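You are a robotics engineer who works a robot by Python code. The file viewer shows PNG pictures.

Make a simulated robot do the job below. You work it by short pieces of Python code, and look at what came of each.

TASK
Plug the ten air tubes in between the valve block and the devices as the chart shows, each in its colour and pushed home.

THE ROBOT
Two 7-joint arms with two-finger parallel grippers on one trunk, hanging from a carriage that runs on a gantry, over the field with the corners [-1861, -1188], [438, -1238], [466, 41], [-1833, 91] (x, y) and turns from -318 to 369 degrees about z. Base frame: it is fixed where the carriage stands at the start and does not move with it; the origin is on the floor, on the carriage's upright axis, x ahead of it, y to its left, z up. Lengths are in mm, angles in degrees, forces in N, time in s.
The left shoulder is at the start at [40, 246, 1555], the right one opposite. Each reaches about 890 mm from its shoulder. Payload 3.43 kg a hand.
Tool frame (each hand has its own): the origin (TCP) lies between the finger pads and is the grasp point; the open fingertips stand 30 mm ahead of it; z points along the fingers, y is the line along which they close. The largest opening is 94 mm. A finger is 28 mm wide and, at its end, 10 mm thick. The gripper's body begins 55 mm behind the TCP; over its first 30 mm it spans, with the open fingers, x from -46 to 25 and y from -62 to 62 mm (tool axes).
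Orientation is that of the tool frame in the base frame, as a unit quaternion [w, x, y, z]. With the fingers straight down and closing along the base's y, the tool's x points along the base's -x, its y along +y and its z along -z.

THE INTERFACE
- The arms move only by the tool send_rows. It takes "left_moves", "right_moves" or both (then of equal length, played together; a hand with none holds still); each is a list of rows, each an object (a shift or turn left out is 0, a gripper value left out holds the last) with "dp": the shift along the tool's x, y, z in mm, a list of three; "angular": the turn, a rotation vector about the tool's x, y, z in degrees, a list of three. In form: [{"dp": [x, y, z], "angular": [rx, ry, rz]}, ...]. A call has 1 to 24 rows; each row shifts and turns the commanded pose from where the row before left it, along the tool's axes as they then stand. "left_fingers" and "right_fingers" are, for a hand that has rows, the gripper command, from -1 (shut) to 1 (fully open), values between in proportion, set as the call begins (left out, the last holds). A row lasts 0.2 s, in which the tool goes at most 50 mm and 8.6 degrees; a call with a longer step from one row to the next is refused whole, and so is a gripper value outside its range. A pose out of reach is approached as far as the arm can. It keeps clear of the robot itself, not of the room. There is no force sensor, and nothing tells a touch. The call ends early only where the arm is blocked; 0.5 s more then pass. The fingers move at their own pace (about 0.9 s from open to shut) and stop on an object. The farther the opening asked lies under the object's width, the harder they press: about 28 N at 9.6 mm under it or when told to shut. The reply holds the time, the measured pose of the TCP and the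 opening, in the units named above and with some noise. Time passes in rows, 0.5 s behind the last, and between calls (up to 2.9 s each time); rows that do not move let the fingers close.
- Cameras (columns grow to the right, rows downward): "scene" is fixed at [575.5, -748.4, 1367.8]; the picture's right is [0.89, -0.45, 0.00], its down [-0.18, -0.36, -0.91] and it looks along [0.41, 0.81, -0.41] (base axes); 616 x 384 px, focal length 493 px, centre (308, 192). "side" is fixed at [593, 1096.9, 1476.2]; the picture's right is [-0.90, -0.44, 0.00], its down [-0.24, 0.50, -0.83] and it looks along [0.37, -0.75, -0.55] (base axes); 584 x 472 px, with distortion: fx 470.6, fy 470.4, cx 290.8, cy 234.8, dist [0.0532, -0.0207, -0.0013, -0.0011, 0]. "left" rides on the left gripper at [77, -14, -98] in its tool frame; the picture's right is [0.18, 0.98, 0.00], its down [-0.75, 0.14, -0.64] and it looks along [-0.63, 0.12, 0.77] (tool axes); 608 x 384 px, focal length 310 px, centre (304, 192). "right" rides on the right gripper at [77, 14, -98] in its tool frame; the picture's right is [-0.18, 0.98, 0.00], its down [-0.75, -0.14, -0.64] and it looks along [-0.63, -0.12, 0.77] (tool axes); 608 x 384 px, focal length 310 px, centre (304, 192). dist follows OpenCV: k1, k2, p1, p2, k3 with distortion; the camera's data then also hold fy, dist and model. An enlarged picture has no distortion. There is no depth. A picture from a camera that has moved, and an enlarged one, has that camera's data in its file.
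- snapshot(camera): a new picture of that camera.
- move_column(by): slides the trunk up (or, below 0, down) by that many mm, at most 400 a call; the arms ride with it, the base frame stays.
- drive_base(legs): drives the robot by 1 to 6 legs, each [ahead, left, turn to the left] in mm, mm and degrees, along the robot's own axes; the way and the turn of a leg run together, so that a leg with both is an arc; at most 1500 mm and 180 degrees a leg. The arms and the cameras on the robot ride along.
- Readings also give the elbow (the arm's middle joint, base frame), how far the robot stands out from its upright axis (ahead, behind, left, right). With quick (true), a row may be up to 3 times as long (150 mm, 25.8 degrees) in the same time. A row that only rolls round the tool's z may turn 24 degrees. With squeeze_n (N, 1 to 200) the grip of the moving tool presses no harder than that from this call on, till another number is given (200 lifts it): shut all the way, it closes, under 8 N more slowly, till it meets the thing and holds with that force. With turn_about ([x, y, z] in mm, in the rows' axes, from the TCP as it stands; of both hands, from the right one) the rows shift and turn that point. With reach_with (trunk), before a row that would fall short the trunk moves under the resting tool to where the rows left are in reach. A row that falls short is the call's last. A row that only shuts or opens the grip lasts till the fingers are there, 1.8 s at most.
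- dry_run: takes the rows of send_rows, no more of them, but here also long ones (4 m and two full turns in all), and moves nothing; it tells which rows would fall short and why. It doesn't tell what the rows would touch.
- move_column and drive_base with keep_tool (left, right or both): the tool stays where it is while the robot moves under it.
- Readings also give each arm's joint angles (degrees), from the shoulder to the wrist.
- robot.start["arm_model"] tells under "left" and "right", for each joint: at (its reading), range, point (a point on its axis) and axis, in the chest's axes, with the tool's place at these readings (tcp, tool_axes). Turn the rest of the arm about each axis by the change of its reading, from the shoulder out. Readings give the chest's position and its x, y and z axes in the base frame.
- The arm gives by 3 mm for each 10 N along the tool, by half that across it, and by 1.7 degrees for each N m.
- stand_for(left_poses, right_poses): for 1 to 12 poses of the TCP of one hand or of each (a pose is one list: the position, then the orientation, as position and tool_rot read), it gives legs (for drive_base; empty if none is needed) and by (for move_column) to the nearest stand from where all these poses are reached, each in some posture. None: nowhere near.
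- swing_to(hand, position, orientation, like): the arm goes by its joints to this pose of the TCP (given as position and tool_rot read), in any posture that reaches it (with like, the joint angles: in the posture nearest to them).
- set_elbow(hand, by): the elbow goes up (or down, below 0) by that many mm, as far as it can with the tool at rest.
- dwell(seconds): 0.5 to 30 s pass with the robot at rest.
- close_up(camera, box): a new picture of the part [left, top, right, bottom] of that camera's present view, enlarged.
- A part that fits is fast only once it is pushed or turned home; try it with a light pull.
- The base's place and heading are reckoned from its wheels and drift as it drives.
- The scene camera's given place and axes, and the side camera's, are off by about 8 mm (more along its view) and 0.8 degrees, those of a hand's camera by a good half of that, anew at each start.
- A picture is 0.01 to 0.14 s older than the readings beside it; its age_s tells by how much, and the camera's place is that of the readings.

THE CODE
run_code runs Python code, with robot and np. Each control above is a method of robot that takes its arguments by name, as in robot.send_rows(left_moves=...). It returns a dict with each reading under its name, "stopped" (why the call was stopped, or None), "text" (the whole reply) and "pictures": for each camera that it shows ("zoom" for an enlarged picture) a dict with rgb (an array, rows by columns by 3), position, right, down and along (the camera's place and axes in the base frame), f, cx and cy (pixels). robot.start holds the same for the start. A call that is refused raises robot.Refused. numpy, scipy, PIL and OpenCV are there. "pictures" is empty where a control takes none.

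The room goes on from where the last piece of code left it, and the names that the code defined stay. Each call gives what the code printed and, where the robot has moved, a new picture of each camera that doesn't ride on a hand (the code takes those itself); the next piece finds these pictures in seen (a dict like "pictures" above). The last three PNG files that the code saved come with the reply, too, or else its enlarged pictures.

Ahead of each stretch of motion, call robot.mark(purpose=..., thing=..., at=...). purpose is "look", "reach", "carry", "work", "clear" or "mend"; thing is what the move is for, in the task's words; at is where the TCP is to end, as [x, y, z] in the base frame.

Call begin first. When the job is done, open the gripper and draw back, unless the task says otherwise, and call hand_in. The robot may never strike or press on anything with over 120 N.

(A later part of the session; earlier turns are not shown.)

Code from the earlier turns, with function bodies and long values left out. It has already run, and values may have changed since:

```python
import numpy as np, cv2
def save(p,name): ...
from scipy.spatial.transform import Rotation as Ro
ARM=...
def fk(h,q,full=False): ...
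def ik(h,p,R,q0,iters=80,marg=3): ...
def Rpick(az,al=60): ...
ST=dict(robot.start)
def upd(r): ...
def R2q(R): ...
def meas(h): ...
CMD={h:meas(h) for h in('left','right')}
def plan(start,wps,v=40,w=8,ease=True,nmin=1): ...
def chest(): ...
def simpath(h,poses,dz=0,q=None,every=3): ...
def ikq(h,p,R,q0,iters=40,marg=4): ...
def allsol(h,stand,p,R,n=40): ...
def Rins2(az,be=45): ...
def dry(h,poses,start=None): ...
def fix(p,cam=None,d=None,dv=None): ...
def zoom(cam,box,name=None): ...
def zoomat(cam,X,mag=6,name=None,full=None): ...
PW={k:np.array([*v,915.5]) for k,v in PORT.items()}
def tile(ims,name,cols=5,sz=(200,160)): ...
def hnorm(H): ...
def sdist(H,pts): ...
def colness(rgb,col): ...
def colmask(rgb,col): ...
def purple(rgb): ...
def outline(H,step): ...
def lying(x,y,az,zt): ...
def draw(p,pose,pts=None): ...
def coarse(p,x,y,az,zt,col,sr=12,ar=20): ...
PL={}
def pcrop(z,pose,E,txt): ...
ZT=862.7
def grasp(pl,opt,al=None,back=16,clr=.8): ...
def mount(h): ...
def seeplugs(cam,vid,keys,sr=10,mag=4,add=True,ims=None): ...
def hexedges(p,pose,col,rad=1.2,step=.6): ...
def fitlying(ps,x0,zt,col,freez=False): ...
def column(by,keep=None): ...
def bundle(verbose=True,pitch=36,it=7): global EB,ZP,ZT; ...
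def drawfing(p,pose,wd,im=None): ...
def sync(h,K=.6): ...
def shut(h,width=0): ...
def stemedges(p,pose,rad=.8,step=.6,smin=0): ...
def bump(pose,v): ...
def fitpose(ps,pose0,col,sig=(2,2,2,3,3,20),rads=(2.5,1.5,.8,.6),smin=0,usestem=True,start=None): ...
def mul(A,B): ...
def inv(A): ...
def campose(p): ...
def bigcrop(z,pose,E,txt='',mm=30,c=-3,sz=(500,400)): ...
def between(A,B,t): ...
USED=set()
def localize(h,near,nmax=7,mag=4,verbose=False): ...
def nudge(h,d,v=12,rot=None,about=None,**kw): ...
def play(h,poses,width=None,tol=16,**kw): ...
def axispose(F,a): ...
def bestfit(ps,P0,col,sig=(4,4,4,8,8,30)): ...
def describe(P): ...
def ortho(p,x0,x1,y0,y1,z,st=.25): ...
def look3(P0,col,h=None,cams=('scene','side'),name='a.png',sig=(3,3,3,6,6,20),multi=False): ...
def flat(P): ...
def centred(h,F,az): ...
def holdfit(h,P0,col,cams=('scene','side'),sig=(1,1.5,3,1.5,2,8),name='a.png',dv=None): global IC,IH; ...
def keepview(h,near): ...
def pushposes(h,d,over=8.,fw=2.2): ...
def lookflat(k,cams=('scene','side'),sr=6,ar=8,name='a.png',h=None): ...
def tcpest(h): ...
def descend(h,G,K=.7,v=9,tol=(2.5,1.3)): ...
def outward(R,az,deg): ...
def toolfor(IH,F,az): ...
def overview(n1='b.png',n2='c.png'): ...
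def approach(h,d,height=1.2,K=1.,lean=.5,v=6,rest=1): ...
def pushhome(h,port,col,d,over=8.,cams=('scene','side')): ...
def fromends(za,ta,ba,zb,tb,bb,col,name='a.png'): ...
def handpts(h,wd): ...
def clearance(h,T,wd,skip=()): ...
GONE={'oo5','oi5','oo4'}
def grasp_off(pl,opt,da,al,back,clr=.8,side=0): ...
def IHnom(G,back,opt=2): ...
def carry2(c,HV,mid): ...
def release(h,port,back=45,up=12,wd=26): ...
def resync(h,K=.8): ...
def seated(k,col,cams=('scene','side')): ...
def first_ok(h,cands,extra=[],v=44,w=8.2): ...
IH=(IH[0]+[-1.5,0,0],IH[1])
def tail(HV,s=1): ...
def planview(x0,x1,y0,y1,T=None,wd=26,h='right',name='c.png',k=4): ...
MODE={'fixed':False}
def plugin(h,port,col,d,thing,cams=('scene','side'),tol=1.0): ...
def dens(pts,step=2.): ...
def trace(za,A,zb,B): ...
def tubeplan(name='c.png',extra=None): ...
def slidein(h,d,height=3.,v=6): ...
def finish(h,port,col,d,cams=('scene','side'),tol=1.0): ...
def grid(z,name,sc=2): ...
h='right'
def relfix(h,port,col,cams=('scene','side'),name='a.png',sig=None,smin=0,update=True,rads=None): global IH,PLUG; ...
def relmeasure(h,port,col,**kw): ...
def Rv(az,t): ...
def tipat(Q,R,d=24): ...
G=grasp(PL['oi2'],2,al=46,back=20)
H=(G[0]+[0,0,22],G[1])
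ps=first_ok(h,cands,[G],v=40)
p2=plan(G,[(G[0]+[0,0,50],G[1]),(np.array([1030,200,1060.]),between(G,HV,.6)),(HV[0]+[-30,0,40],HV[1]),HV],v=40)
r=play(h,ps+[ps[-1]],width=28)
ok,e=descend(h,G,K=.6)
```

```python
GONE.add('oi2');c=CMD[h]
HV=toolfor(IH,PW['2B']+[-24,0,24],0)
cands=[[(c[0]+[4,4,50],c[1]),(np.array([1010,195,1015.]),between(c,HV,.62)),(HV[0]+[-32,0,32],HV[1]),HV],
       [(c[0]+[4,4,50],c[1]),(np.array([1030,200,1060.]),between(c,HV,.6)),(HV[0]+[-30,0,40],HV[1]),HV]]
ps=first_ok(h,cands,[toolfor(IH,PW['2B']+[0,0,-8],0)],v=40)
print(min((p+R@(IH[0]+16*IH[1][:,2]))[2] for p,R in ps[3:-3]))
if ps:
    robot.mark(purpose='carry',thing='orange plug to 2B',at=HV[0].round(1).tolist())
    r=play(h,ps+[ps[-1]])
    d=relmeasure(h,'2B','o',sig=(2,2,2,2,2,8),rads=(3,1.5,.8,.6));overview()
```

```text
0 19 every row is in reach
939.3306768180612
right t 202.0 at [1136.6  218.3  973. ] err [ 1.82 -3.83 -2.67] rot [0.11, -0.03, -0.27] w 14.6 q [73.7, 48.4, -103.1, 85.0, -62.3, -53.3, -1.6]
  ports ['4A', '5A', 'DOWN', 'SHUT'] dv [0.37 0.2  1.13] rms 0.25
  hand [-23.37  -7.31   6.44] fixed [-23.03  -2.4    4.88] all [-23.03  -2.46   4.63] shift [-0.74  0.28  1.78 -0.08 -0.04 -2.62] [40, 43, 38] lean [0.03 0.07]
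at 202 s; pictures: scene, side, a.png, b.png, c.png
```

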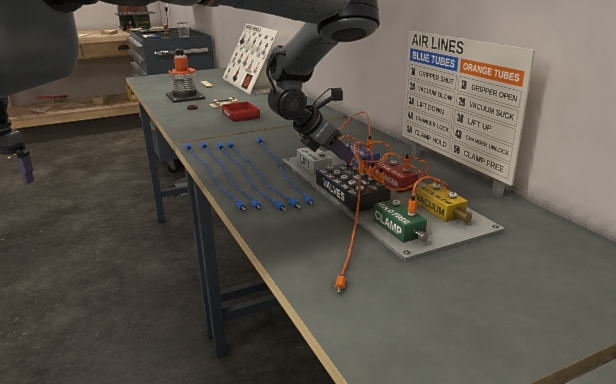

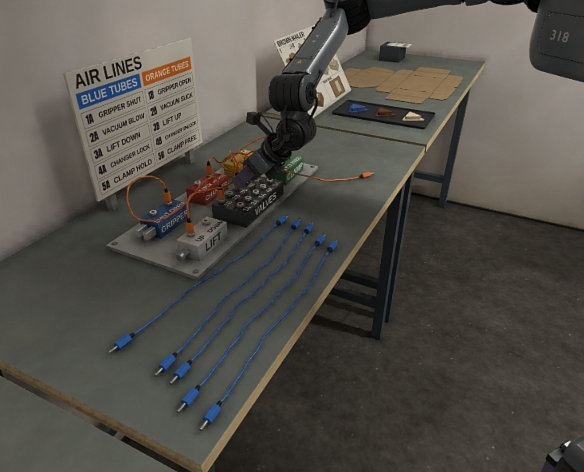

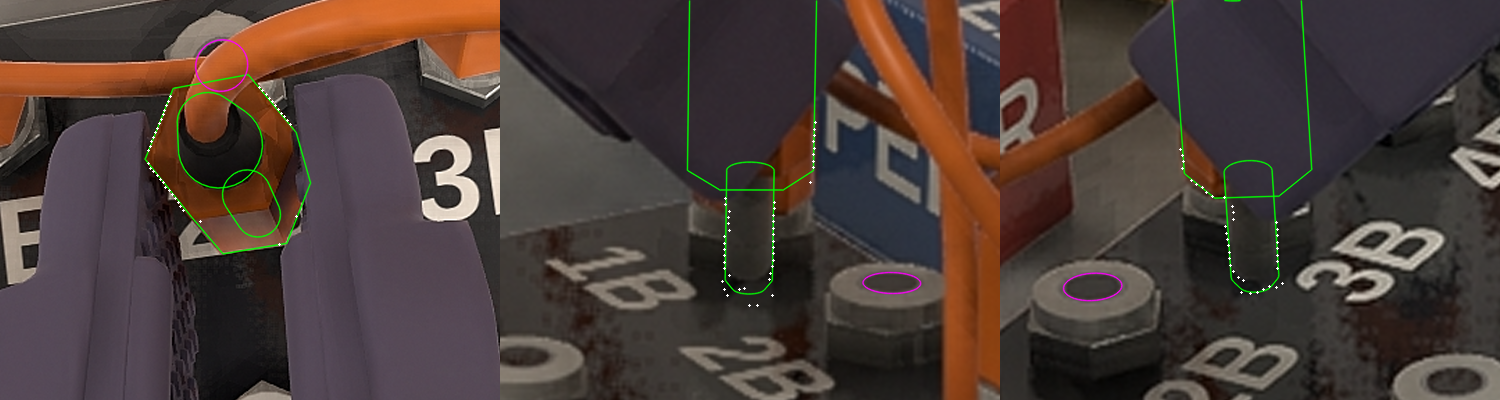

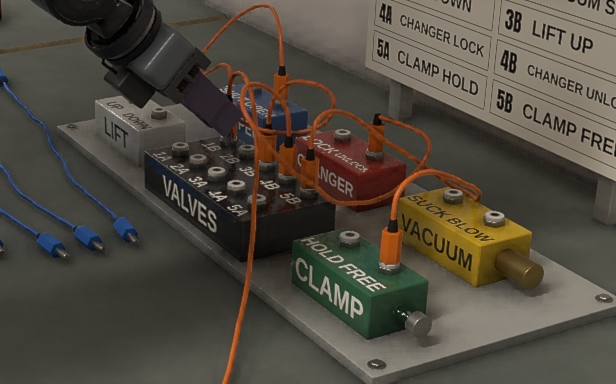

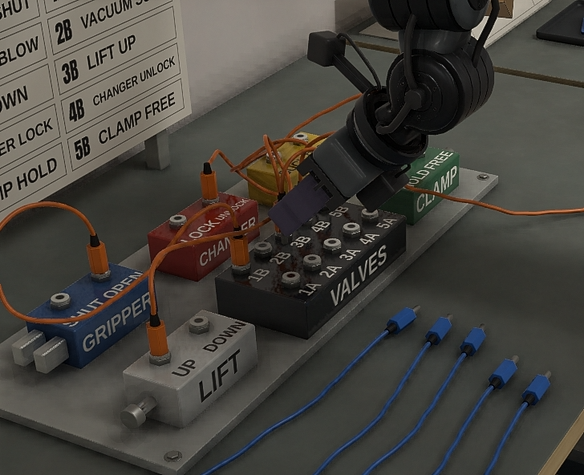

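```python
IH=mul(inv(meas(h)),PLUG);MODE['nohand']=True
robot.mark(purpose='work',thing='orange plug into 2B',at=(meas(h)[0]+[-d[0],-d[1],-d[2]-16]).round(1).tolist())
slidein(h,d,height=3.2)
d=relmeasure(h,'2B','o');save(zoomat(h,PW['2B']+[0,0,15],2.5),'b.png')
```

```text
right t 203.4 at [1157.6  224.   973.8] err [ 0.37 -0.56 -0.45] rot [0.19, -0.04, -0.38] w 14.6 q [74.3, 48.2, -103.6, 81.2, -58.5, -51.0, -6.3]
  fixed [-1.78  1.86  6.93] shift [-0.21 -1.37 -1.5  -0.02 -0.16 -0.03] [38, 34] lean [0.19 0.13]
at 203 s; pictures: scene, side, a.png, b.png
```

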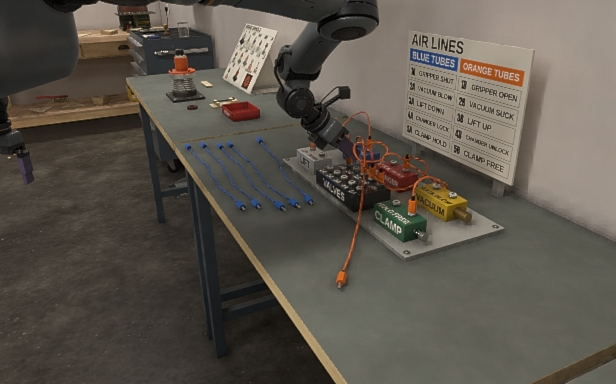

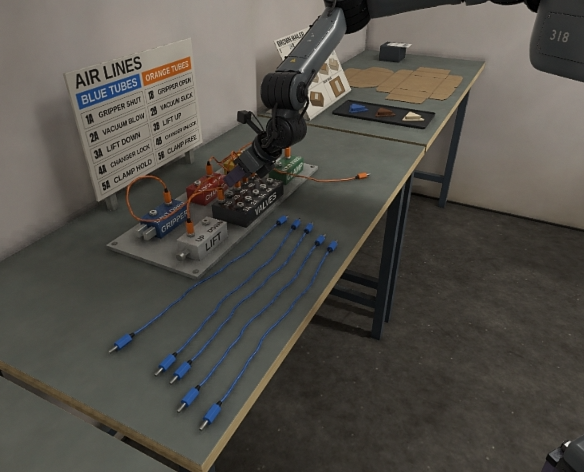

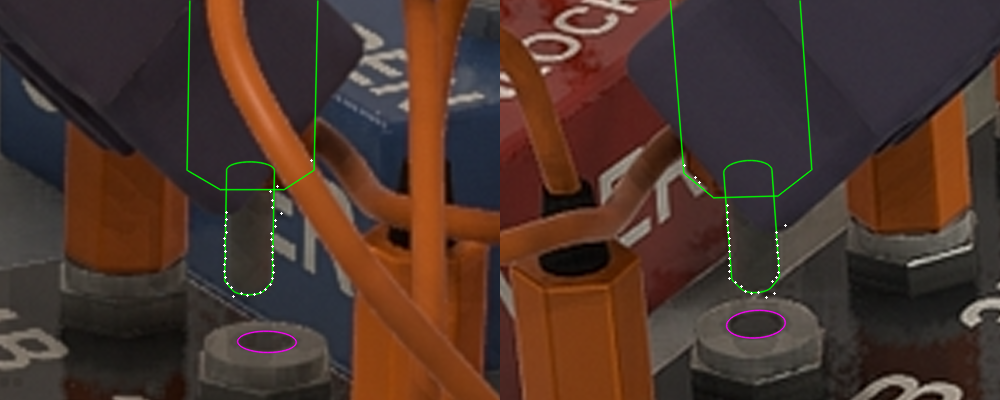

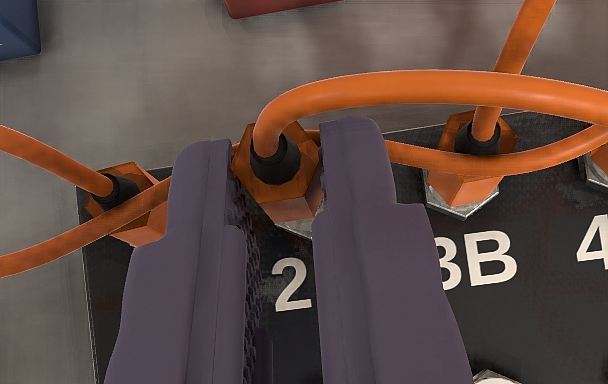

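```python
approach(h,d,height=1.8,K=.9,lean=0);d=relmeasure(h,'2B','o')
if d[2]>.2 and np.hypot(d[0],d[1])<2.5: d=finish(h,'2B','o',d)
save(zoomat(h,PW['2B']+[0,0,15],2.5),'b.png')
```

```text
right t 204.1 at [1160.1  221.1  966.3] err [ 1.27 -1.79 -2.82] rot [0.14, -0.04, -0.27] w 14.6 q [73.8, 48.2, -104.1, 80.6, -56.9, -50.9, -7.2]
  fixed [ 0.34  0.1  -0.85] shift [ 0.08 -0.25 -1.22 -0.04  0.14 -0.04] [47, 35] lean [-0.11  0.11]
at 204 s; pictures: scene, side, a.png, b.png
```

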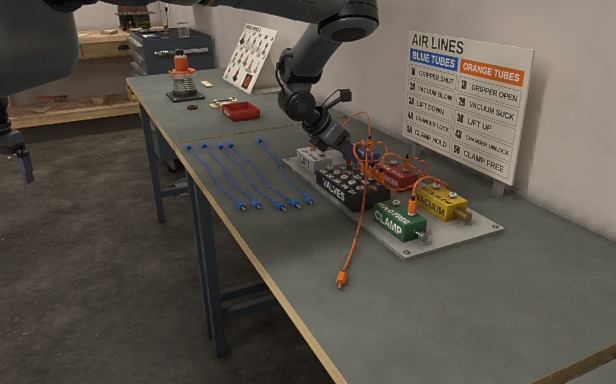

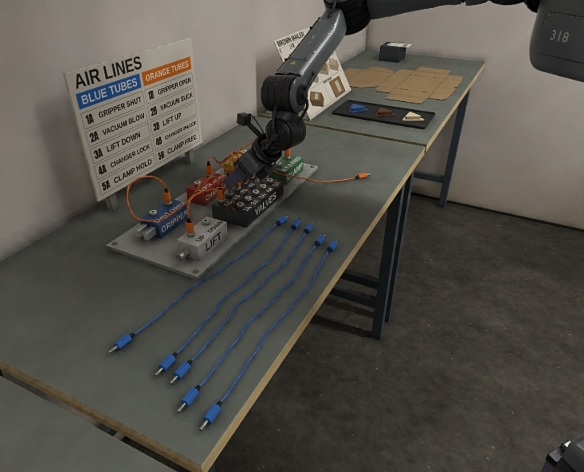

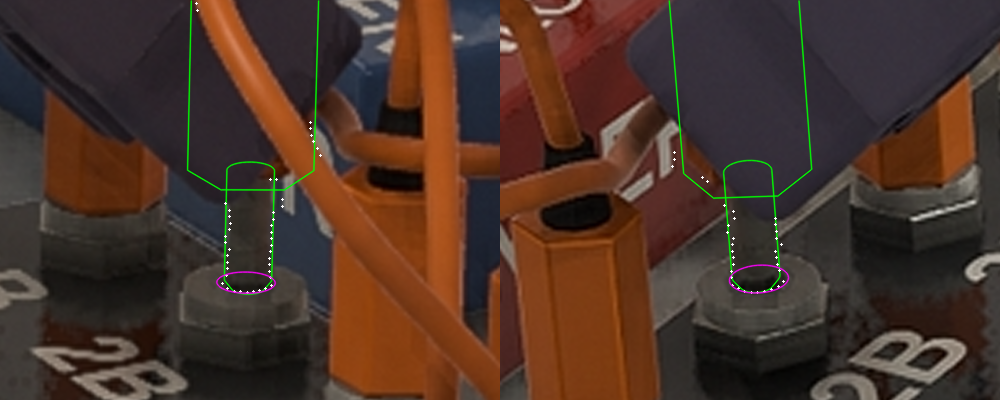

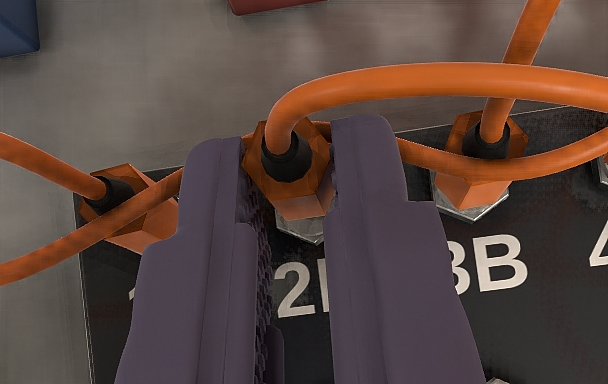

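```python
d=pushhome(h,'2B','o',d);print(d,USED)
save(zoomat(h,PW['2B']+[0,0,15],2.5),'b.png')
```

```text
right t 205.0 at [1159.6  221.4  962.3] err [ 1.08 -1.4  -0.66] rot [0.19, -0.08, -0.38] w 14.6 q [73.3, 47.8, -104.4, 80.0, -56.1, -51.1, -7.4]
  entered: asked 6.2 went 4.5
  fixed [-0.55  0.09 -4.5 ] shift [ 0.56 -0.54 -1.55  0.01 -0.04 -0.01] [11, 3] lean [0.11 0.1 ]
right t 206.3 at [1159.1  221.9  949.7] err [ 0.58 -0.9   6.23] rot [-0.07, -0.81, -0.36] w 14.6 q [71.9, 46.4, -105.0, 78.0, -54.2, -51.8, -8.0]
  fixed [  0.81   0.91 -16.55] shift [-0.72 -0.02 -1.79 -0.05  0.11 -0.  ] [16, 5] lean [ 0.69 -0.1 ]
right t 207.1 at [1159.6  221.8  950.1] err [ 1.08 -1.   -3.57] rot [-0.3, 0.07, -0.08] w 14.6 q [72.3, 46.8, -104.9, 78.1, -54.1, -50.8, -8.8]
  fixed [  0.61   0.81 -16.5 ] shift [-0.75  0.07 -1.83  0.    0.04 -0.01] [12, 5] lean [-0.12 -0.38]
HOME 2B
[  0.61   0.81 -16.5 ] {'UNLOCK', 'OPEN', '2B', '3B', 'FREE', '5B', 'UP', '1B', '4B'}
at 207 s; pictures: scene, side, a.png, b.png
```

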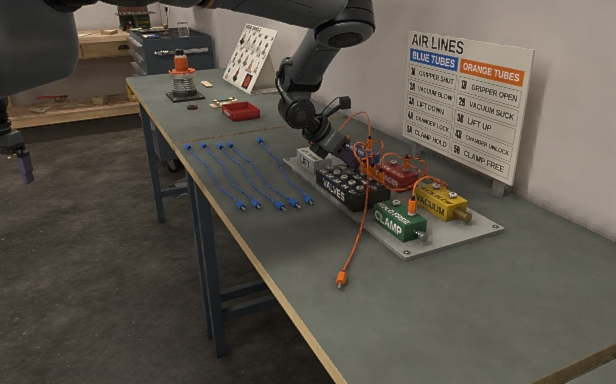

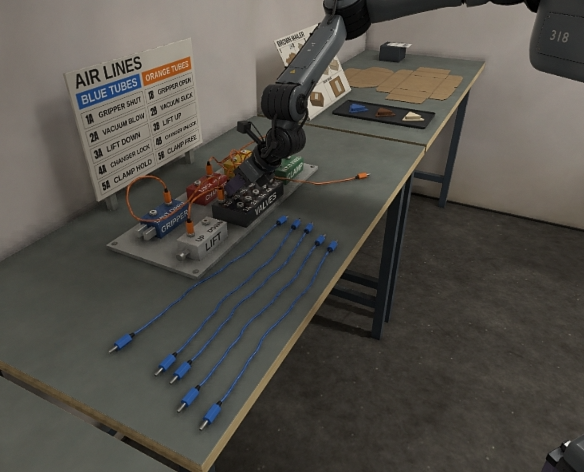

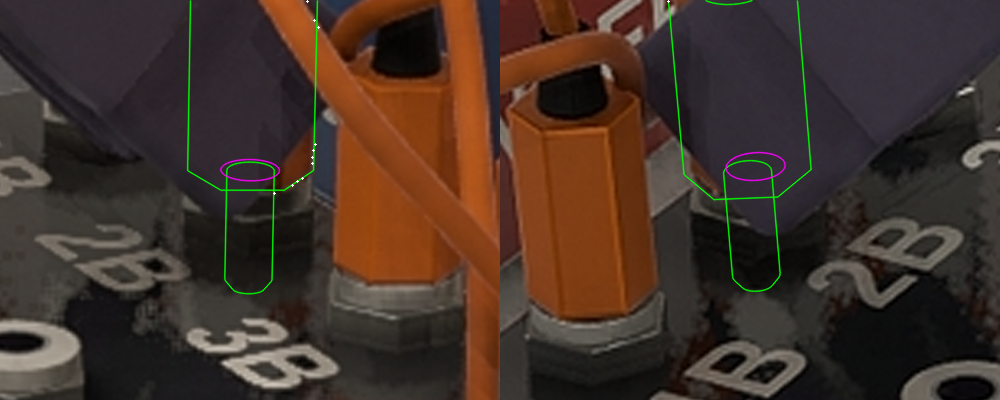

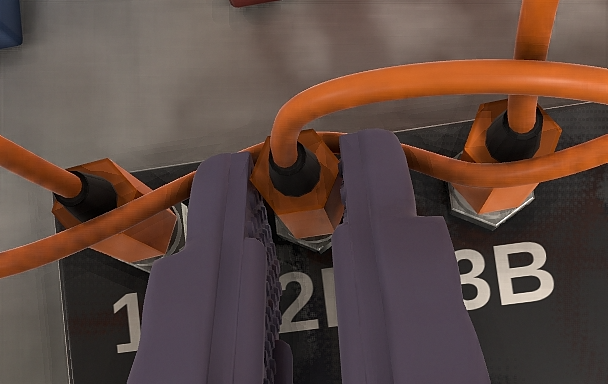

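```python
B=release(h,'2B',back=50,up=25,wd=24)
c=CMD[h];W=(c[0]-c[1][:,2]*22+[0,0,3],c[1])
r=play(h,plan(CMD[h],[W,B],v=25))
ims=seated('2B','o')
za=fix(zoom('scene',[310,255,380,305]));zb=fix(zoom('side',[335,150,395,200]))
tile(ims+[za['rgb'],zb['rgb']],'a.png',4,(400,330))
grid(za,'b.png',1);grid(zb,'c.png',1)
```

```text
grip 208.1 21.1 [ 2.58  0.5  -0.67]
right t 209.4 at [1125.4  222.1 1012.8] err [ 2.07 -0.72 -1.39] rot [-0.09, -0.04, 0.01] w 23.5 q [75.0, 49.3, -97.8, 89.7, -73.7, -54.3, 4.2]
2B face above collar -0.02 (sd 0.14) xy [-0.38  0.15] lean [ 0.87 -0.29]
at 209 s; pictures: scene, side, a.png, b.png, c.png
```

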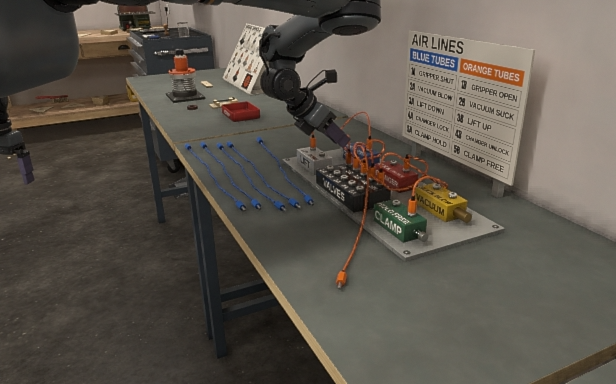

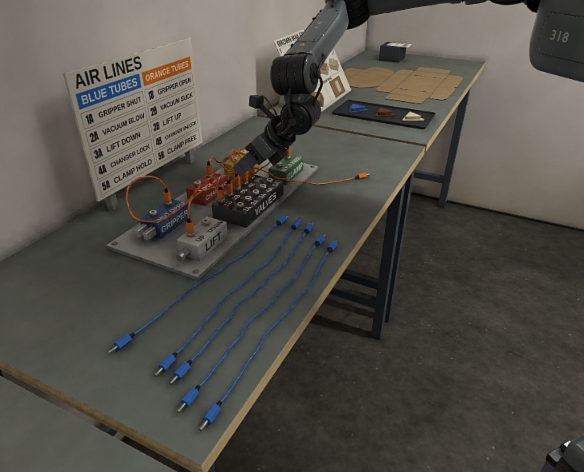

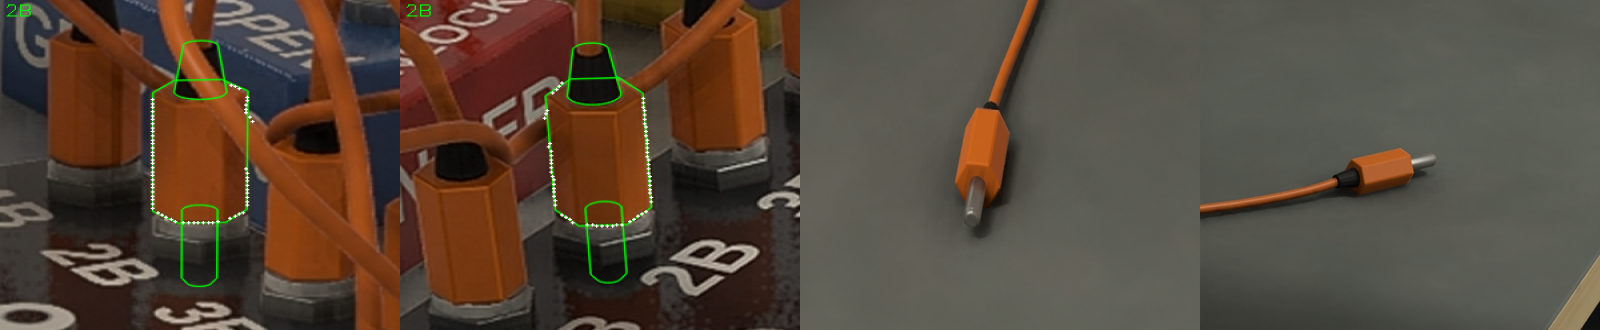

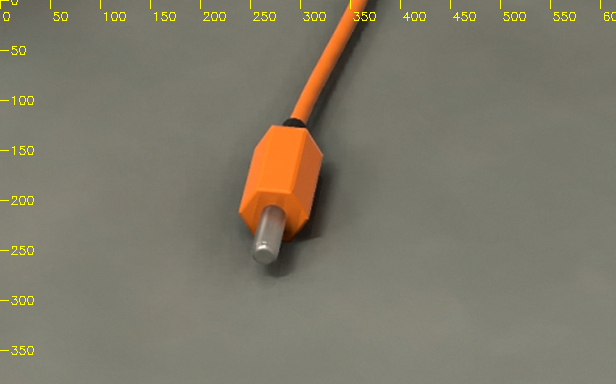

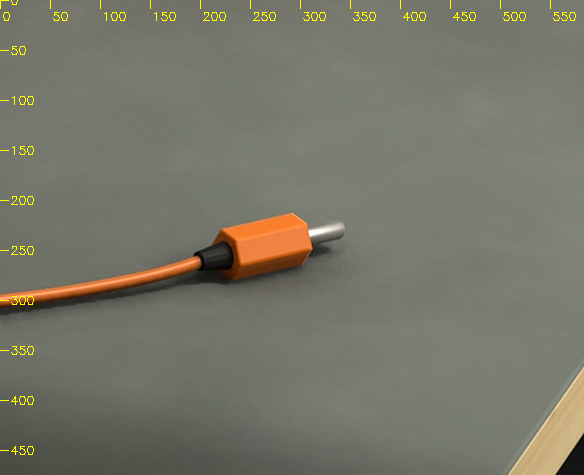

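```python
P=fromends(za,(264,254),(293,122),zb,(343,229),(198,264),'o');PL['oo2']=flat(P);lookflat('oo2',sr=2,ar=3)
resync(h)
G=grasp(PL['oo2'],1,al=58,back=16);print(G[0],clearance(h,G,28,skip=('oo2',)))
H=(G[0]+[0,0,22],G[1]);c=CMD[h]
print(Ro.from_matrix(G[1]@c[1].T).as_rotvec(degrees=True))
IHn=IHnom(G,16,1)
for az in (-20,-10,0,10,20):
    T=toolfor(IHn,PW['SUCK'],az);print(az,clearance(h,T,25))
cands=[[(np.array([1060,130,1050.]),between(c,H,.4)),(H[0]+[20,35,70],between(c,H,.93)),H]]
ps=first_ok(h,cands,[G],v=42)
HV=toolfor(IHn,PW['SUCK']+[0,0,26],0)
p2=plan(G,[(G[0]+[0,0,60],G[1]),(np.array([1140,-30,1130.]),between(G,HV,.65)),(HV[0]+[20,10,100],HV[1]),HV],v=42)
print(len(p2));print(dry(h,ps[1::2]+[G]+p2[1::2]+[HV]))
```

```text
(array([ 929.14, -134.67,  866.9 ]), [0.45826910887020117, 0.4582691088702332]) (array([961.33, -92.29, 866.96]), [0.6422807181364097, 0.6422807181362605])
front [ 939.2  -122.22  866.6 ] h 6.9 az -127.9 pitch -0.1 roll 0.2
  scene [ 939.2  -122.22 -126.94] 0.84
  side [ 939.2  -122.22 -126.94] 0.83
oo2 [ 939.17 -122.09 -128.08  859.69] moved [-0.03  0.14 -0.14] 0.24
[960.16 -95.3  888.28] tip- 99 ; finger- 16 table; tip+ 99 ; finger+ 16 table; body 37 table; box 19 table; wrist 47 clamp; camera 138 table
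[ -14.88   -7.01 -127.2 ]
-20 tip- 11 vacuum; finger- 36 vacuum; tip+ 11 vacuum; finger+ 36 vacuum; body 55 5B; box 104 vacuum; wrist 73 5B; camera 26 5B
-10 tip- 11 vacuum; finger- 36 vacuum; tip+ 11 vacuum; finger+ 36 vacuum; body 49 5B; box 104 vacuum; wrist 74 5B; camera 40 5B
0 tip- 11 vacuum; finger- 36 vacuum; tip+ 11 vacuum; finger+ 36 vacuum; body 46 5B; box 104 vacuum; wrist 80 5B; camera 59 5B
10 tip- 11 vacuum; finger- 36 vacuum; tip+ 11 vacuum; finger+ 36 vacuum; body 50 5B; box 104 vacuum; wrist 80 FREE; camera 55 FREE
20 tip- 11 vacuum; finger- 36 vacuum; tip+ 11 vacuum; finger+ 36 vacuum; body 59 5B; box 104 vacuum; wrist 81 FREE; camera 33 FREE
0 18 right hand would fall short: row 6, 7, 8, 9, 10, 11, 12, 13, 15 (row 6: joint 3, 5 at its end (1 is at the shoulder); short by 11.0 mm and 4.0 degrees; another posture of the arm reaches the last pose; with reach_with the robot looks for a place from which the rows are in reach)
18
Traceback (most recent call last):
  File "code139", line 13, in <module>
    print(len(p2));print(dry(h,ps[1::2]+[G]+p2[1::2]+[HV]))
                               ~~^^^^^^
TypeError: 'NoneType' object is not subscriptable
at 209 s; pictures: scene, side, a.png
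```

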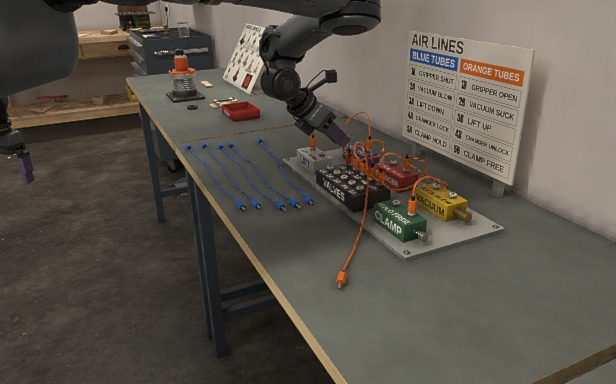

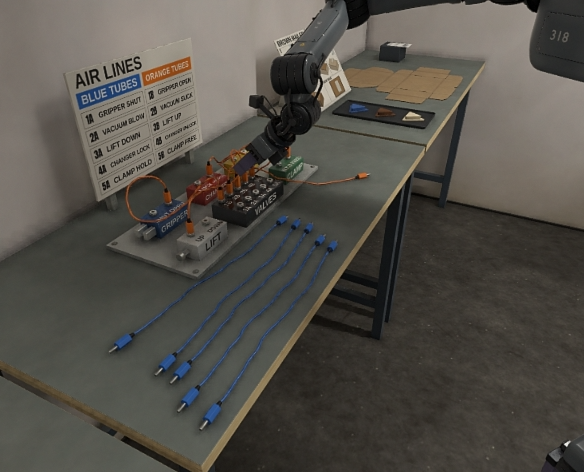

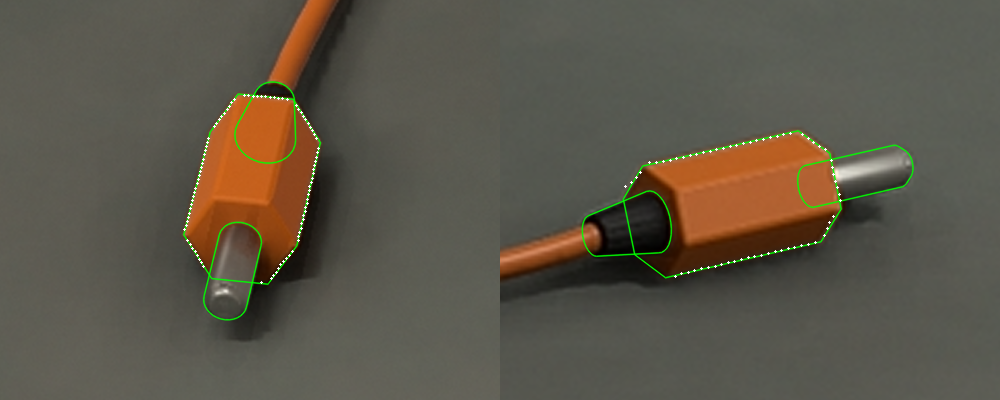

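```python
print(ARM['right']['rng'].T)
def Rtop(az,t): return Rins2(az,t)
c=CMD[h]
cands=[]
for t1,t2 in ((15,35),(5,25),(25,45)):
  for z1 in (1040,1000):
    cands.append([(np.array([1070,130,z1+20.]),Rtop(-40,t1)),(np.array([1000,-20,z1-20.]),Rtop(-95,t2)),(H[0]+[8,12,35],between(c,H,.97)),H])
for i,wp in enumerate(cands):
    ps=plan(c,wp,v=42,w=8.2);print(i,len(ps),dry(h,ps+[G]))
st=(445,34,52.8,1387)
for q,e,mg in sorted(allsol(h,st,*G,n=30),key=lambda s:-s[2])[:6]: print(q.round(),e.round(),round(mg))
```

```text
[[ -66.  -23. -147.    2.  -84. -115. -172.]
 [ 170.  147.  147.  144.   84.  115.  172.]]
0 20 every row is in reach
1 20 every row is in reach
2 22 every row is in reach
3 22 every row is in reach
4 19 right hand would fall short: row 12, 13, 14, 15 (row 12: joint 3, 5 at its end (1 is at the shoulder); short by 20.0 mm and 7.0 degrees; another posture of the arm reaches the last pose; with reach_with the robot looks for a place from which the rows are in reach)
5 19 every row is in reach
[  61.    2.  115.   66.   80.   37. -154.] [ 871.  125. 1214.] 4
at 209 s; pictures: scene, side
```

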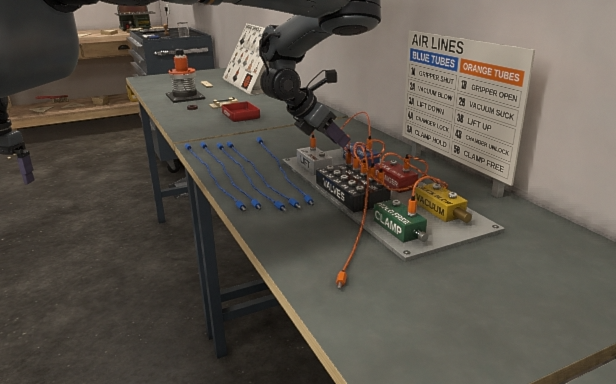

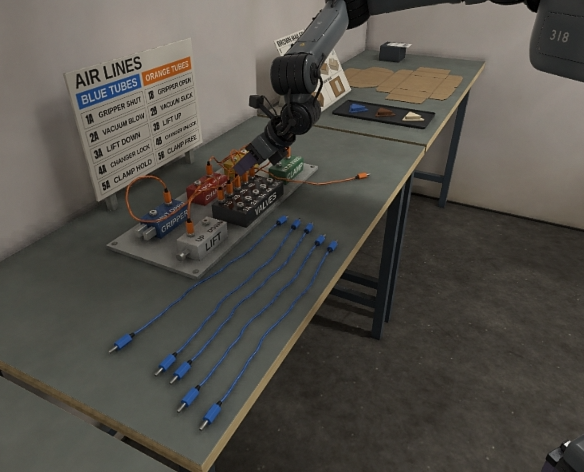

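```python
G=grasp(PL['oo2'],1,al=54,back=16);H=(G[0]+[0,0,22],G[1]);IHn=IHnom(G,16,1)
cands=[[(np.array([1070,130,z1+20.]),Rtop(-40,t1)),(np.array([1000,-20,z1-20.]),Rtop(-95,t2)),(H[0]+[8,12,35],between(c,H,.97)),H] for t1,t2,z1 in((15,33,1040),(20,38,1020),(5,25,1040))]
ps=first_ok(h,cands,[G],v=42)
HV=toolfor(IHn,PW['SUCK']+[0,0,26],0)
p2=plan(G,[(G[0]+[5,5,60],G[1]),(np.array([1130,-40,1130.]),between(G,HV,.65)),(HV[0]+[20,10,110],HV[1]),HV],v=42)
print(len(p2));print(dry(h,ps[1::2]+[G]+p2[1::2]+[HV]))
print(Ro.from_matrix(HV[1]@G[1].T).as_rotvec(degrees=True))
overview()
```

```text
0 20 every row is in reach
19
right hand would fall short: row 13, 14, 15, 16, 17 (row 13: joint 3, 5 at its end (1 is at the shoulder); short by 18.0 mm and 4.0 degrees; another posture of the arm reaches the last pose; with reach_with the robot looks for a place from which the rows are in reach)
[ 40.52 -83.23 -40.52]
at 209 s; pictures: scene, side, b.png, c.png
```

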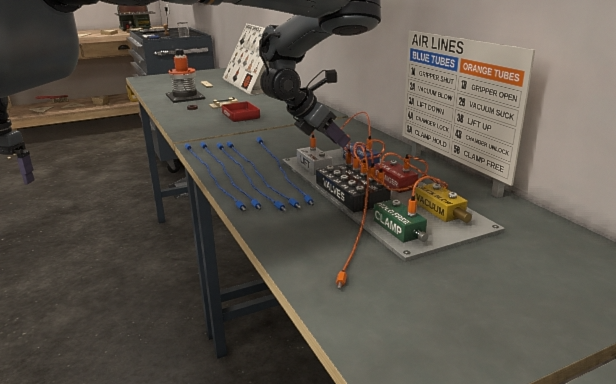

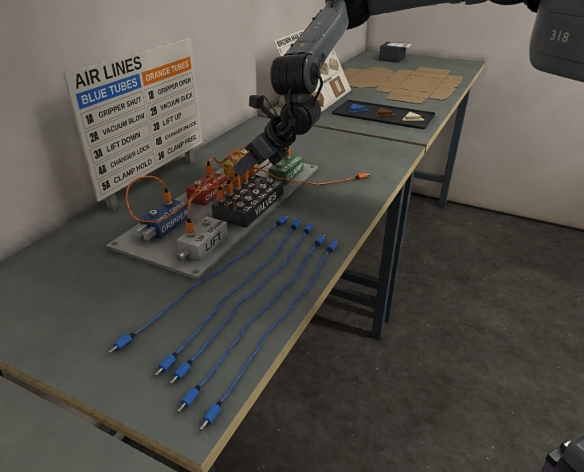

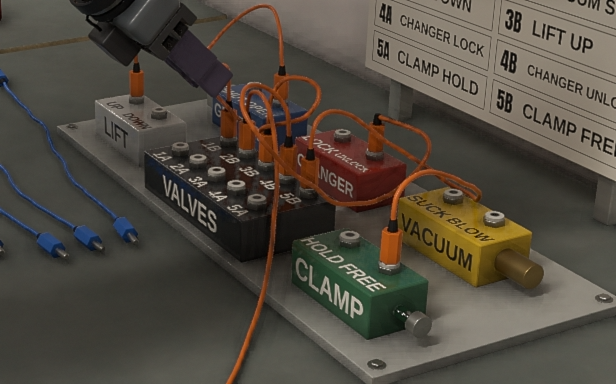

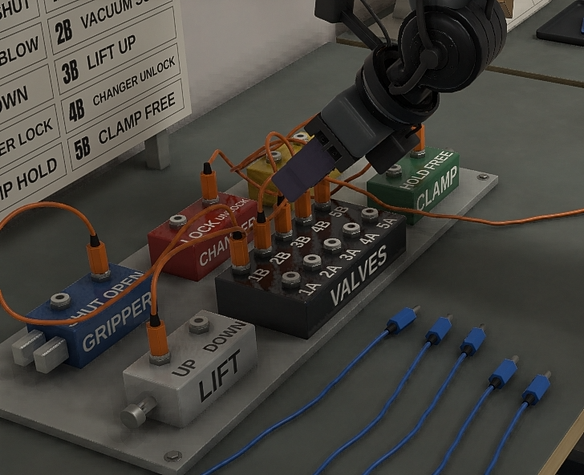

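```python
for zc in (1387,1480,1560):
  for al,da in ((54,0),(54,14),(48,14)):
    Gx=grasp_off(PL['oo2'],1,da,al,17)
    S=sorted(allsol(h,(445,34,52.8,zc),*Gx,n=30),key=lambda s:-s[2]);seen_=[]
    print(zc,al,da,len(S))
    for q,e,mg in S:
        if all(np.abs(q-p).max()>40 for p in seen_): seen_.append(q);print('    ',q.round(),e.round(),round(mg))
```

```text
1387 54 0 11
     [  66.    0.  119.   74.   71.   36. -162.] [ 870.  141. 1234.] 10
     [  74.   47. -141.   72.  -78.   31.  107.] [ 991.  -41. 1298.] 6
1387 54 14 12
     [ 79.  -1. 141.  89.  26.  43. 165.] [ 873.  172. 1301.] 6
     [  76.   45. -141.   78.  -79.   21.  106.] [ 989.  -27. 1300.] 5
     [  53.  -12.   98.   78.   79.   21. -166.] [ 793.  156. 1181.] 5
1387 48 14 11
     [  78.   51. -140.   85.  -76.   15.  108.] [ 997.  -58. 1317.] 7
     [ 80.  -3. 139.  94.  30.  34. 165.] [ 868.  178. 1307.] 7
1480 54 0 6
     [  53.   32. -133.   38.  -80.   36.   94.] [ 930.   -3. 1282.] 4
     [  50.   13.  122.   38.   80.   36. -139.] [ 890.   48. 1260.] 4
1480 54 14 10
     [  56.   -1.  123.   60.   59.   38. -163.] [ 847.  119. 1275.] 9
     [  56.   33. -134.   51.  -78.   23.   96.] [ 941.    2. 1299.] 6
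1480 48 14 10
     [  59.   41. -130.   62.  -73.   15.  101.] [ 963.  -31. 1324.] 11
     [  46.   -6.   99.   61.   76.   12. -155.] [ 804.  112. 1238.] 8
1560 54 0 9
     [ 14.  18.   5.  29.  19. -99. -37.] [ 816.  -62. 1256.] 16
1560 54 14 7
     [   7.   19.   -4.   42.   15. -101.  -37.] [ 792.  -93. 1245.] 14
     [ 27.  24. -13.   8. -54. -81.  25.] [ 871.  -27. 1295.] 6
1560 48 14 14
     [ 11.  24.   7.  35. -59. -93.  27.] [ 829.  -97. 1262.] 22
     [ 13.  14.  -3.  32.  63. -90. -82.] [ 790.  -49. 1246.] 21
     [   0.   19.    4.   53.    3. -100.  -28.] [ 772. -125. 1240.] 15
     [  40.   20. -135.   17.  -71.   33.   86.] [ 856.   13. 1296.] 12
at 209 s; pictures: none, as the robot has not moved
```

```python
G=grasp_off(PL['oo2'],1,6,53,16.5);H=(G[0]+[0,0,22],G[1])
robot.mark(purpose='reach',thing='free plug of the 2B tube',at=G[0].round(1).tolist())
column(165);c=CMD[h]
cands=[[(np.array([1050,90,z1+20.]),Rtop(-45,t1)),(np.array([990,-40,z1-70.]),Rtop(-98,t2)),(H[0]+[5,8,30],between(c,H,.97)),H] for t1,t2,z1 in((30,45,1090),(15,33,1090),(5,25,1090))]
IHn=IHnom(G,16.5,1);HV=toolfor(IHn,PW['SUCK']+[0,0,26+140],0)
p2=plan(G,[(G[0]+[5,5,60],G[1]),(np.array([1130,-40,1130.]),between(G,HV,.65)),HV],v=42)
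for wp in cands:
    ps=plan(c,wp,v=42,w=8.2);print(len(ps),dry(h,ps+[G]),'\n   ',dry(h,ps[1::2]+[G]+p2[1::2]+[HV]))
```

```text
column 211.9 [447.0, 33.5, 1550.3] {'left': array([ 1.3,  0.6, -0.4]), 'right': array([-0.13,  0.46, -1.05])} [76.4, 49.2, -99.2, 90.1, -74.3, -53.5, 5.3] [16.1, 5.9, 23.0, 80.8, -7.2, -98.0, -16.5]
17 right hand would fall short: row 18 (row 18: joint 3 at its end (1 is at the shoulder); short by 24.0 mm and 0.0 degrees; another posture of the arm reaches the last pose; with reach_with the robot looks for a place from which the rows are in reach) 
    right hand would fall short: row 9 (row 9: joint 3 at its end (1 is at the shoulder); short by 26.0 mm and 1.0 degrees; another posture of the arm reaches the last pose; with reach_with the robot looks for a place from which the rows are in reach)
19 right hand would fall short: row 20 (row 20: joint 3 at its end (1 is at the shoulder); short by 24.0 mm and 0.0 degrees; another posture of the arm reaches the last pose; with reach_with the robot looks for a place from which the rows are in reach) 
    right hand would fall short: row 10 (row 10: joint 3 at its end (1 is at the shoulder); short by 24.0 mm and 1.0 degrees; another posture of the arm reaches the last pose; with reach_with the robot looks for a place from which the rows are in reach)
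20 right hand would fall short: row 21 (row 21: joint 3 at its end (1 is at the shoulder); short by 22.0 mm and 0.0 degrees; another posture of the arm reaches the last pose; with reach_with the robot looks for a place from which the rows are in reach) 
    right hand would fall short: row 11 (row 11: joint 3 at its end (1 is at the shoulder); short by 21.0 mm and 0.0 degrees; another posture of the arm reaches the last pose; with reach_with the robot looks for a place from which the rows are in reach)
at 212 s; pictures: scene, side
```

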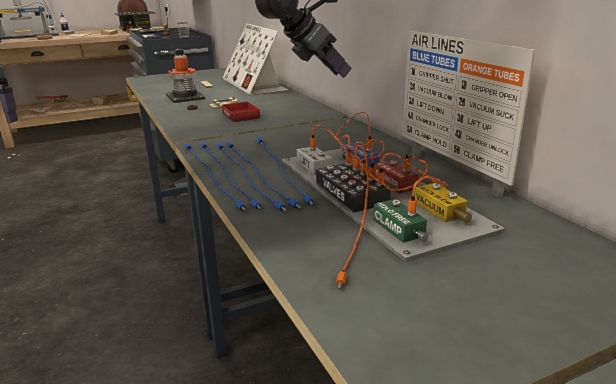

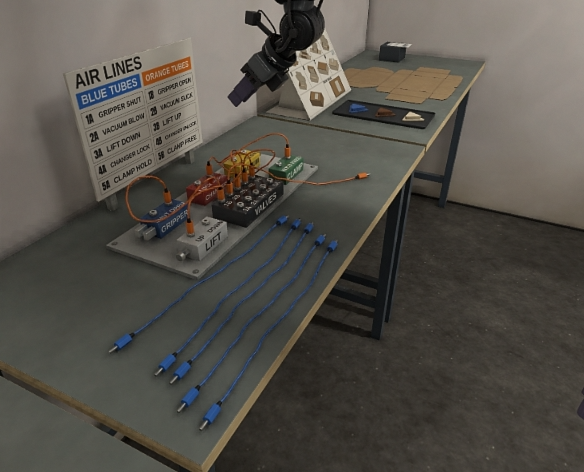

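```python
cpos,Rc=chest();H2=(G[0]+[4,6,62],Rpick(PL['oo2'][2]+6,46))
q1,e,P=ik(h,Rc.T@(H2[0]-cpos),Rc.T@H2[1],np.array([10,20,0,50,0,-100,-25.]),iters=60);print(q1.round(),e)
q0=np.array(ST['right_joint angles'])
```

```text
[  -6.   17.   14.   72.    0. -112.  -25.] 6.129365175898152
at 212 s; pictures: none, as the robot has not moved
```

```python
G=grasp_off(PL['oo2'],1,6,51,16.5);azp=PL['oo2'][2]+6
def sol(T,q,hh=None): 
    cpos,Rc=chest();return ikq(hh or h,Rc.T@(T[0]-cpos),Rc.T@T[1],q)
for dz,t in ((0,51),(15,49),(25,47),(60,36),(60,30)):
    q,e,P=sol((G[0]+[0,0,dz],Rpick(azp,t)),np.array([10,20,0,45,0,-95,-30.]));print(dz,t,q.round(),round(e,1))
H2=(G[0]+[0,0,62],Rpick(azp,33));q1,e,P=sol(H2,np.array([10,20,0,50,0,-95,-30.]));print(q1.round(),e)
for t in np.linspace(0,1,11):
    p,R,P,A=fk(h,q0+(q1-q0)*t,True);print(round(t,1),(Rc@p+cpos).round(),(Rc@R)[:,2].round(2),'wrist',(Rc@P[5]+cpos).round(),'elbow',(Rc@P[3]+cpos).round())
```

```text
0 51 [   3.   18.    7.   49.    4. -104.  -26.] 0.1
15 49 [  -1.   18.    9.   57.    4. -106.  -27.] 0.2
25 47 [  -3.   18.   11.   62.    4. -107.  -27.] 0.0
60 36 [ -12.   14.   19.   81.    4. -107.  -31.] 0.2
60 30 [ -14.   11.   23.   86.    4. -104.  -33.] 0.0
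[ -13.   12.   21.   84.    4. -106.  -32.] 0.14537007009453964
0.0 [1123.  224. 1177.] [ 0.7  -0.   -0.71] wrist [ 989.  224. 1312.] elbow [ 999.  -37. 1488.]
0.1 [1085.  290. 1168.] [ 0.68  0.14 -0.72] wrist [ 956.  263. 1305.] elbow [ 988.  -24. 1452.]
0.2 [1054.  337. 1165.] [ 0.65  0.24 -0.72] wrist [ 930.  292. 1301.] elbow [ 972.  -17. 1415.]
0.3 [1036.  364. 1164.] [ 0.64  0.27 -0.72] wrist [ 915.  312. 1300.] elbow [ 953.  -16. 1377.]
0.4 [1033.  367. 1157.] [ 0.63  0.25 -0.74] wrist [ 913.  320. 1297.] elbow [ 929.  -22. 1341.]
0.5 [1041.  346. 1139.] [ 0.61  0.16 -0.78] wrist [ 926.  315. 1288.] elbow [ 900.  -35. 1307.]
0.6 [1051.  299. 1108.] [ 0.54  0.03 -0.84] wrist [ 948.  294. 1268.] elbow [ 868.  -53. 1277.]
0.7 [1056.  227. 1066.] [ 0.42 -0.13 -0.9 ] wrist [ 976.  252. 1237.] elbow [ 832.  -76. 1253.]
0.8 [1045.  133. 1020.] [ 0.23 -0.29 -0.93] wrist [1001.  188. 1196.] elbow [ 793. -104. 1235.]
0.9 [1012.   22.  979.] [-0.02 -0.41 -0.91] wrist [1016.  100. 1152.] elbow [ 751. -136. 1225.]
1.0 [957. -97. 952.] [-0.29 -0.46 -0.84] wrist [1012.   -9. 1112.] elbow [ 707. -170. 1224.]
at 212 s; pictures: none, as the robot has not moved
```

```python
G=grasp_off(PL['oo2'],1,9,50,17);azp=PL['oo2'][2]+9
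H2=(G[0]+[0,0,58],Rpick(azp,31));q1,e,P=sol(H2,np.array([-5,22,15,80,-25,-100,-10.]));print(q1.round(),e)
try:
    r=upd(robot.swing_to(hand=h,position=H2[0].round(1).tolist(),orientation=R2q(H2[1]),like=q1.round(1).tolist()))
    CMD[h]=H2;print(r['t'],meas(h)[0]-H2[0],r['right_joint angles'],r['chest position'])
    H=(G[0]+[0,0,18],Rpick(azp,48));ps=plan(CMD[h],[H],v=25,w=6);print(dry(h,ps+[(G[0]+[0,0,6],G[1]),G]))
except robot.Refused as ex: print('refused',ex)
```

```text
[ -12.    9.   30.   84.  -25. -104.  -14.] 0.0032994078842614773
refused it found no way there; nothing moved
at 212 s; pictures: scene, side
```

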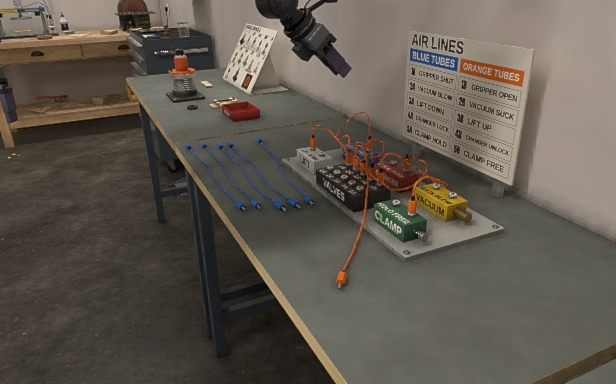

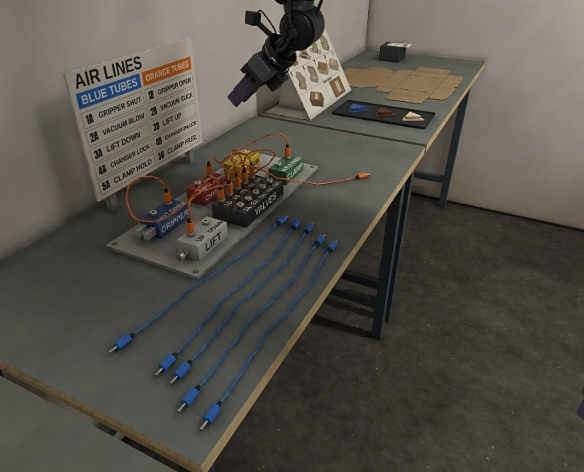

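```python
for p,az,t in (([1040,40,1020],-80,15),([1060,80,1040],-60,15),([1080,130,1080],-40,20),([1000,-30,990],-100,18),([1090,150,1100],-25,30)):
    T=(np.array(p,float),Rtop(az,t));best=None
    for qs in ([5,25,0,80,-20,-95,-50],[20,35,-30,85,-50,-90,-10],[35,40,-50,85,-70,-80,0]):
        q1,e,P=sol(T,np.array(qs,float))
        pts=np.array([Rc@fk(h,q0+(q1-q0)*u)[0]+cpos for u in np.linspace(0,1,15)]);a=pts[-1]-pts[0];a/=np.linalg.norm(a);dev=np.linalg.norm(np.cross(pts-pts[0],a),axis=1).max()
        print(p,az,q1.round(),round(e,1),'dev',round(dev),'minz',round(pts[:,2].min()))
```

```text
[1040, 40, 1020] -80 [ -3.  11.  21.  92. -18. -99. -51.] 0.0 dev 176 minz 1020
[1040, 40, 1020] -80 [   4.    8.   32.   86.  -58. -102.  -23.] 0.1 dev 150 minz 1020
[1040, 40, 1020] -80 [   9.    7.   38.   81.  -79. -106.   -8.] 0.2 dev 126 minz 1020
[1060, 80, 1040] -60 [  2.  13.  19.  90. -26. -98. -61.] 0.0 dev 169 minz 1040
[1060, 80, 1040] -60 [   9.   10.   29.   83.  -68. -101.  -29.] 0.1 dev 134 minz 1040
[1060, 80, 1040] -60 [  12.    9.   32.   80.  -80. -103.  -21.] 0.1 dev 120 minz 1040
[1080, 130, 1080] -40 [  7.  17.  11.  90. -32. -99. -68.] 0.0 dev 156 minz 1080
[1080, 130, 1080] -40 [  15.   12.   21.   82.  -76. -104.  -36.] 0.1 dev 124 minz 1080
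[1080, 130, 1080] -40 [  16.   12.   22.   81.  -79. -104.  -34.] 0.2 dev 120 minz 1080
[1000, -30, 990] -100 [-11.   9.  25.  94. -10. -99. -42.] 0.0 dev 192 minz 990
[1000, -30, 990] -100 [  -6.    6.   36.   90.  -48. -101.  -16.] 0.2 dev 173 minz 990
[1000, -30, 990] -100 [   1.    4.   44.   85.  -74. -105.    3.] 0.0 dev 145 minz 990
[1090, 150, 1100] -25 [  8.  26.  -2.  93. -35. -95. -68.] 0.0 dev 137 minz 1100
[1090, 150, 1100] -25 [ 15.  23.   4.  86. -76. -98. -36.] 0.1 dev 109 minz 1100
[1090, 150, 1100] -25 [ 15.  22.   5.  85. -80. -98. -32.] 0.2 dev 105 minz 1100
at 212 s; pictures: none, as the robot has not moved
```

```python
T=(np.array([1040,40,1020.]),Rtop(-80,15))
try:
    r=upd(robot.swing_to(hand=h,position=T[0].round(1).tolist(),orientation=R2q(T[1]),like=[2,10,27,89,-42,-100,-35]))
    CMD[h]=T;print(r['t'],meas(h)[0]-T[0],r['right_joint angles'],r['chest position'])
    H=(G[0]+[0,0,18],Rpick(azp,48));ps=plan(CMD[h],[(G[0]+[18,30,55],Rpick(azp+8,31)),H],v=36,w=8);print(dry(h,ps+[(G[0]+[0,0,6],G[1]),G]))
except robot.Refused as ex: print('refused',ex)
```

```text
216.1 [-0.5 -0.9 -1. ] [-0.2, 9.4, 26.9, 89.5, -39.4, -99.6, -35.5] [448.4, 33.8, 1551.3]
every row is in reach
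at 216 s; pictures: scene, side
```

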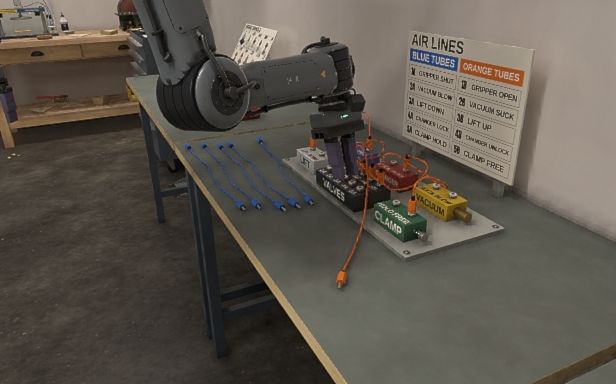

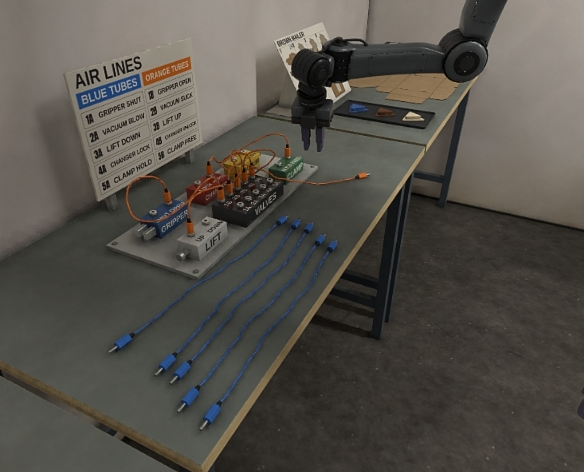

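```python
lookflat('oo2',sr=2,ar=3)
for da,al,bk in ((0,55,16),(0,52,16.5),(5,52,16.5),(9,50,17)):
    G=grasp_off(PL['oo2'],1,da,al,bk);azp=PL['oo2'][2]+da
    H=(G[0]+[0,0,18],Rpick(azp,al-2));ps=plan(CMD[h],[(G[0]+[18,30,55],Rpick(azp+10,al-20)),H],v=36,w=8)
    t=dry(h,ps+[(G[0]+[0,0,6],G[1]),G]);print(da,al,t)
    if 'every' in t: break
r=play(h,ps+[ps[-1]],width=28);print(tcpest(h)-CMD[h][0])
```

```text
scene [ 939.17 -122.09 -127.08] 0.83
  side [ 939.17 -122.09 -127.08] 0.82
oo2 [ 939.18 -122.09 -128.06  859.69] moved [ 0.01 -0.01  0.03] 0.23
0 55 every row is in reach
right t 219.5 at [960.5 -96.  905.9] err [ 1.26  0.47 -1.29] rot [-0.26, 0.06, 0.27] w 27.8 q [6.8, 19.0, 2.1, 44.2, 27.0, -107.8, -43.0]
[ 1.25  0.88 -1.29]
at 220 s; pictures: scene, side, a.png
```

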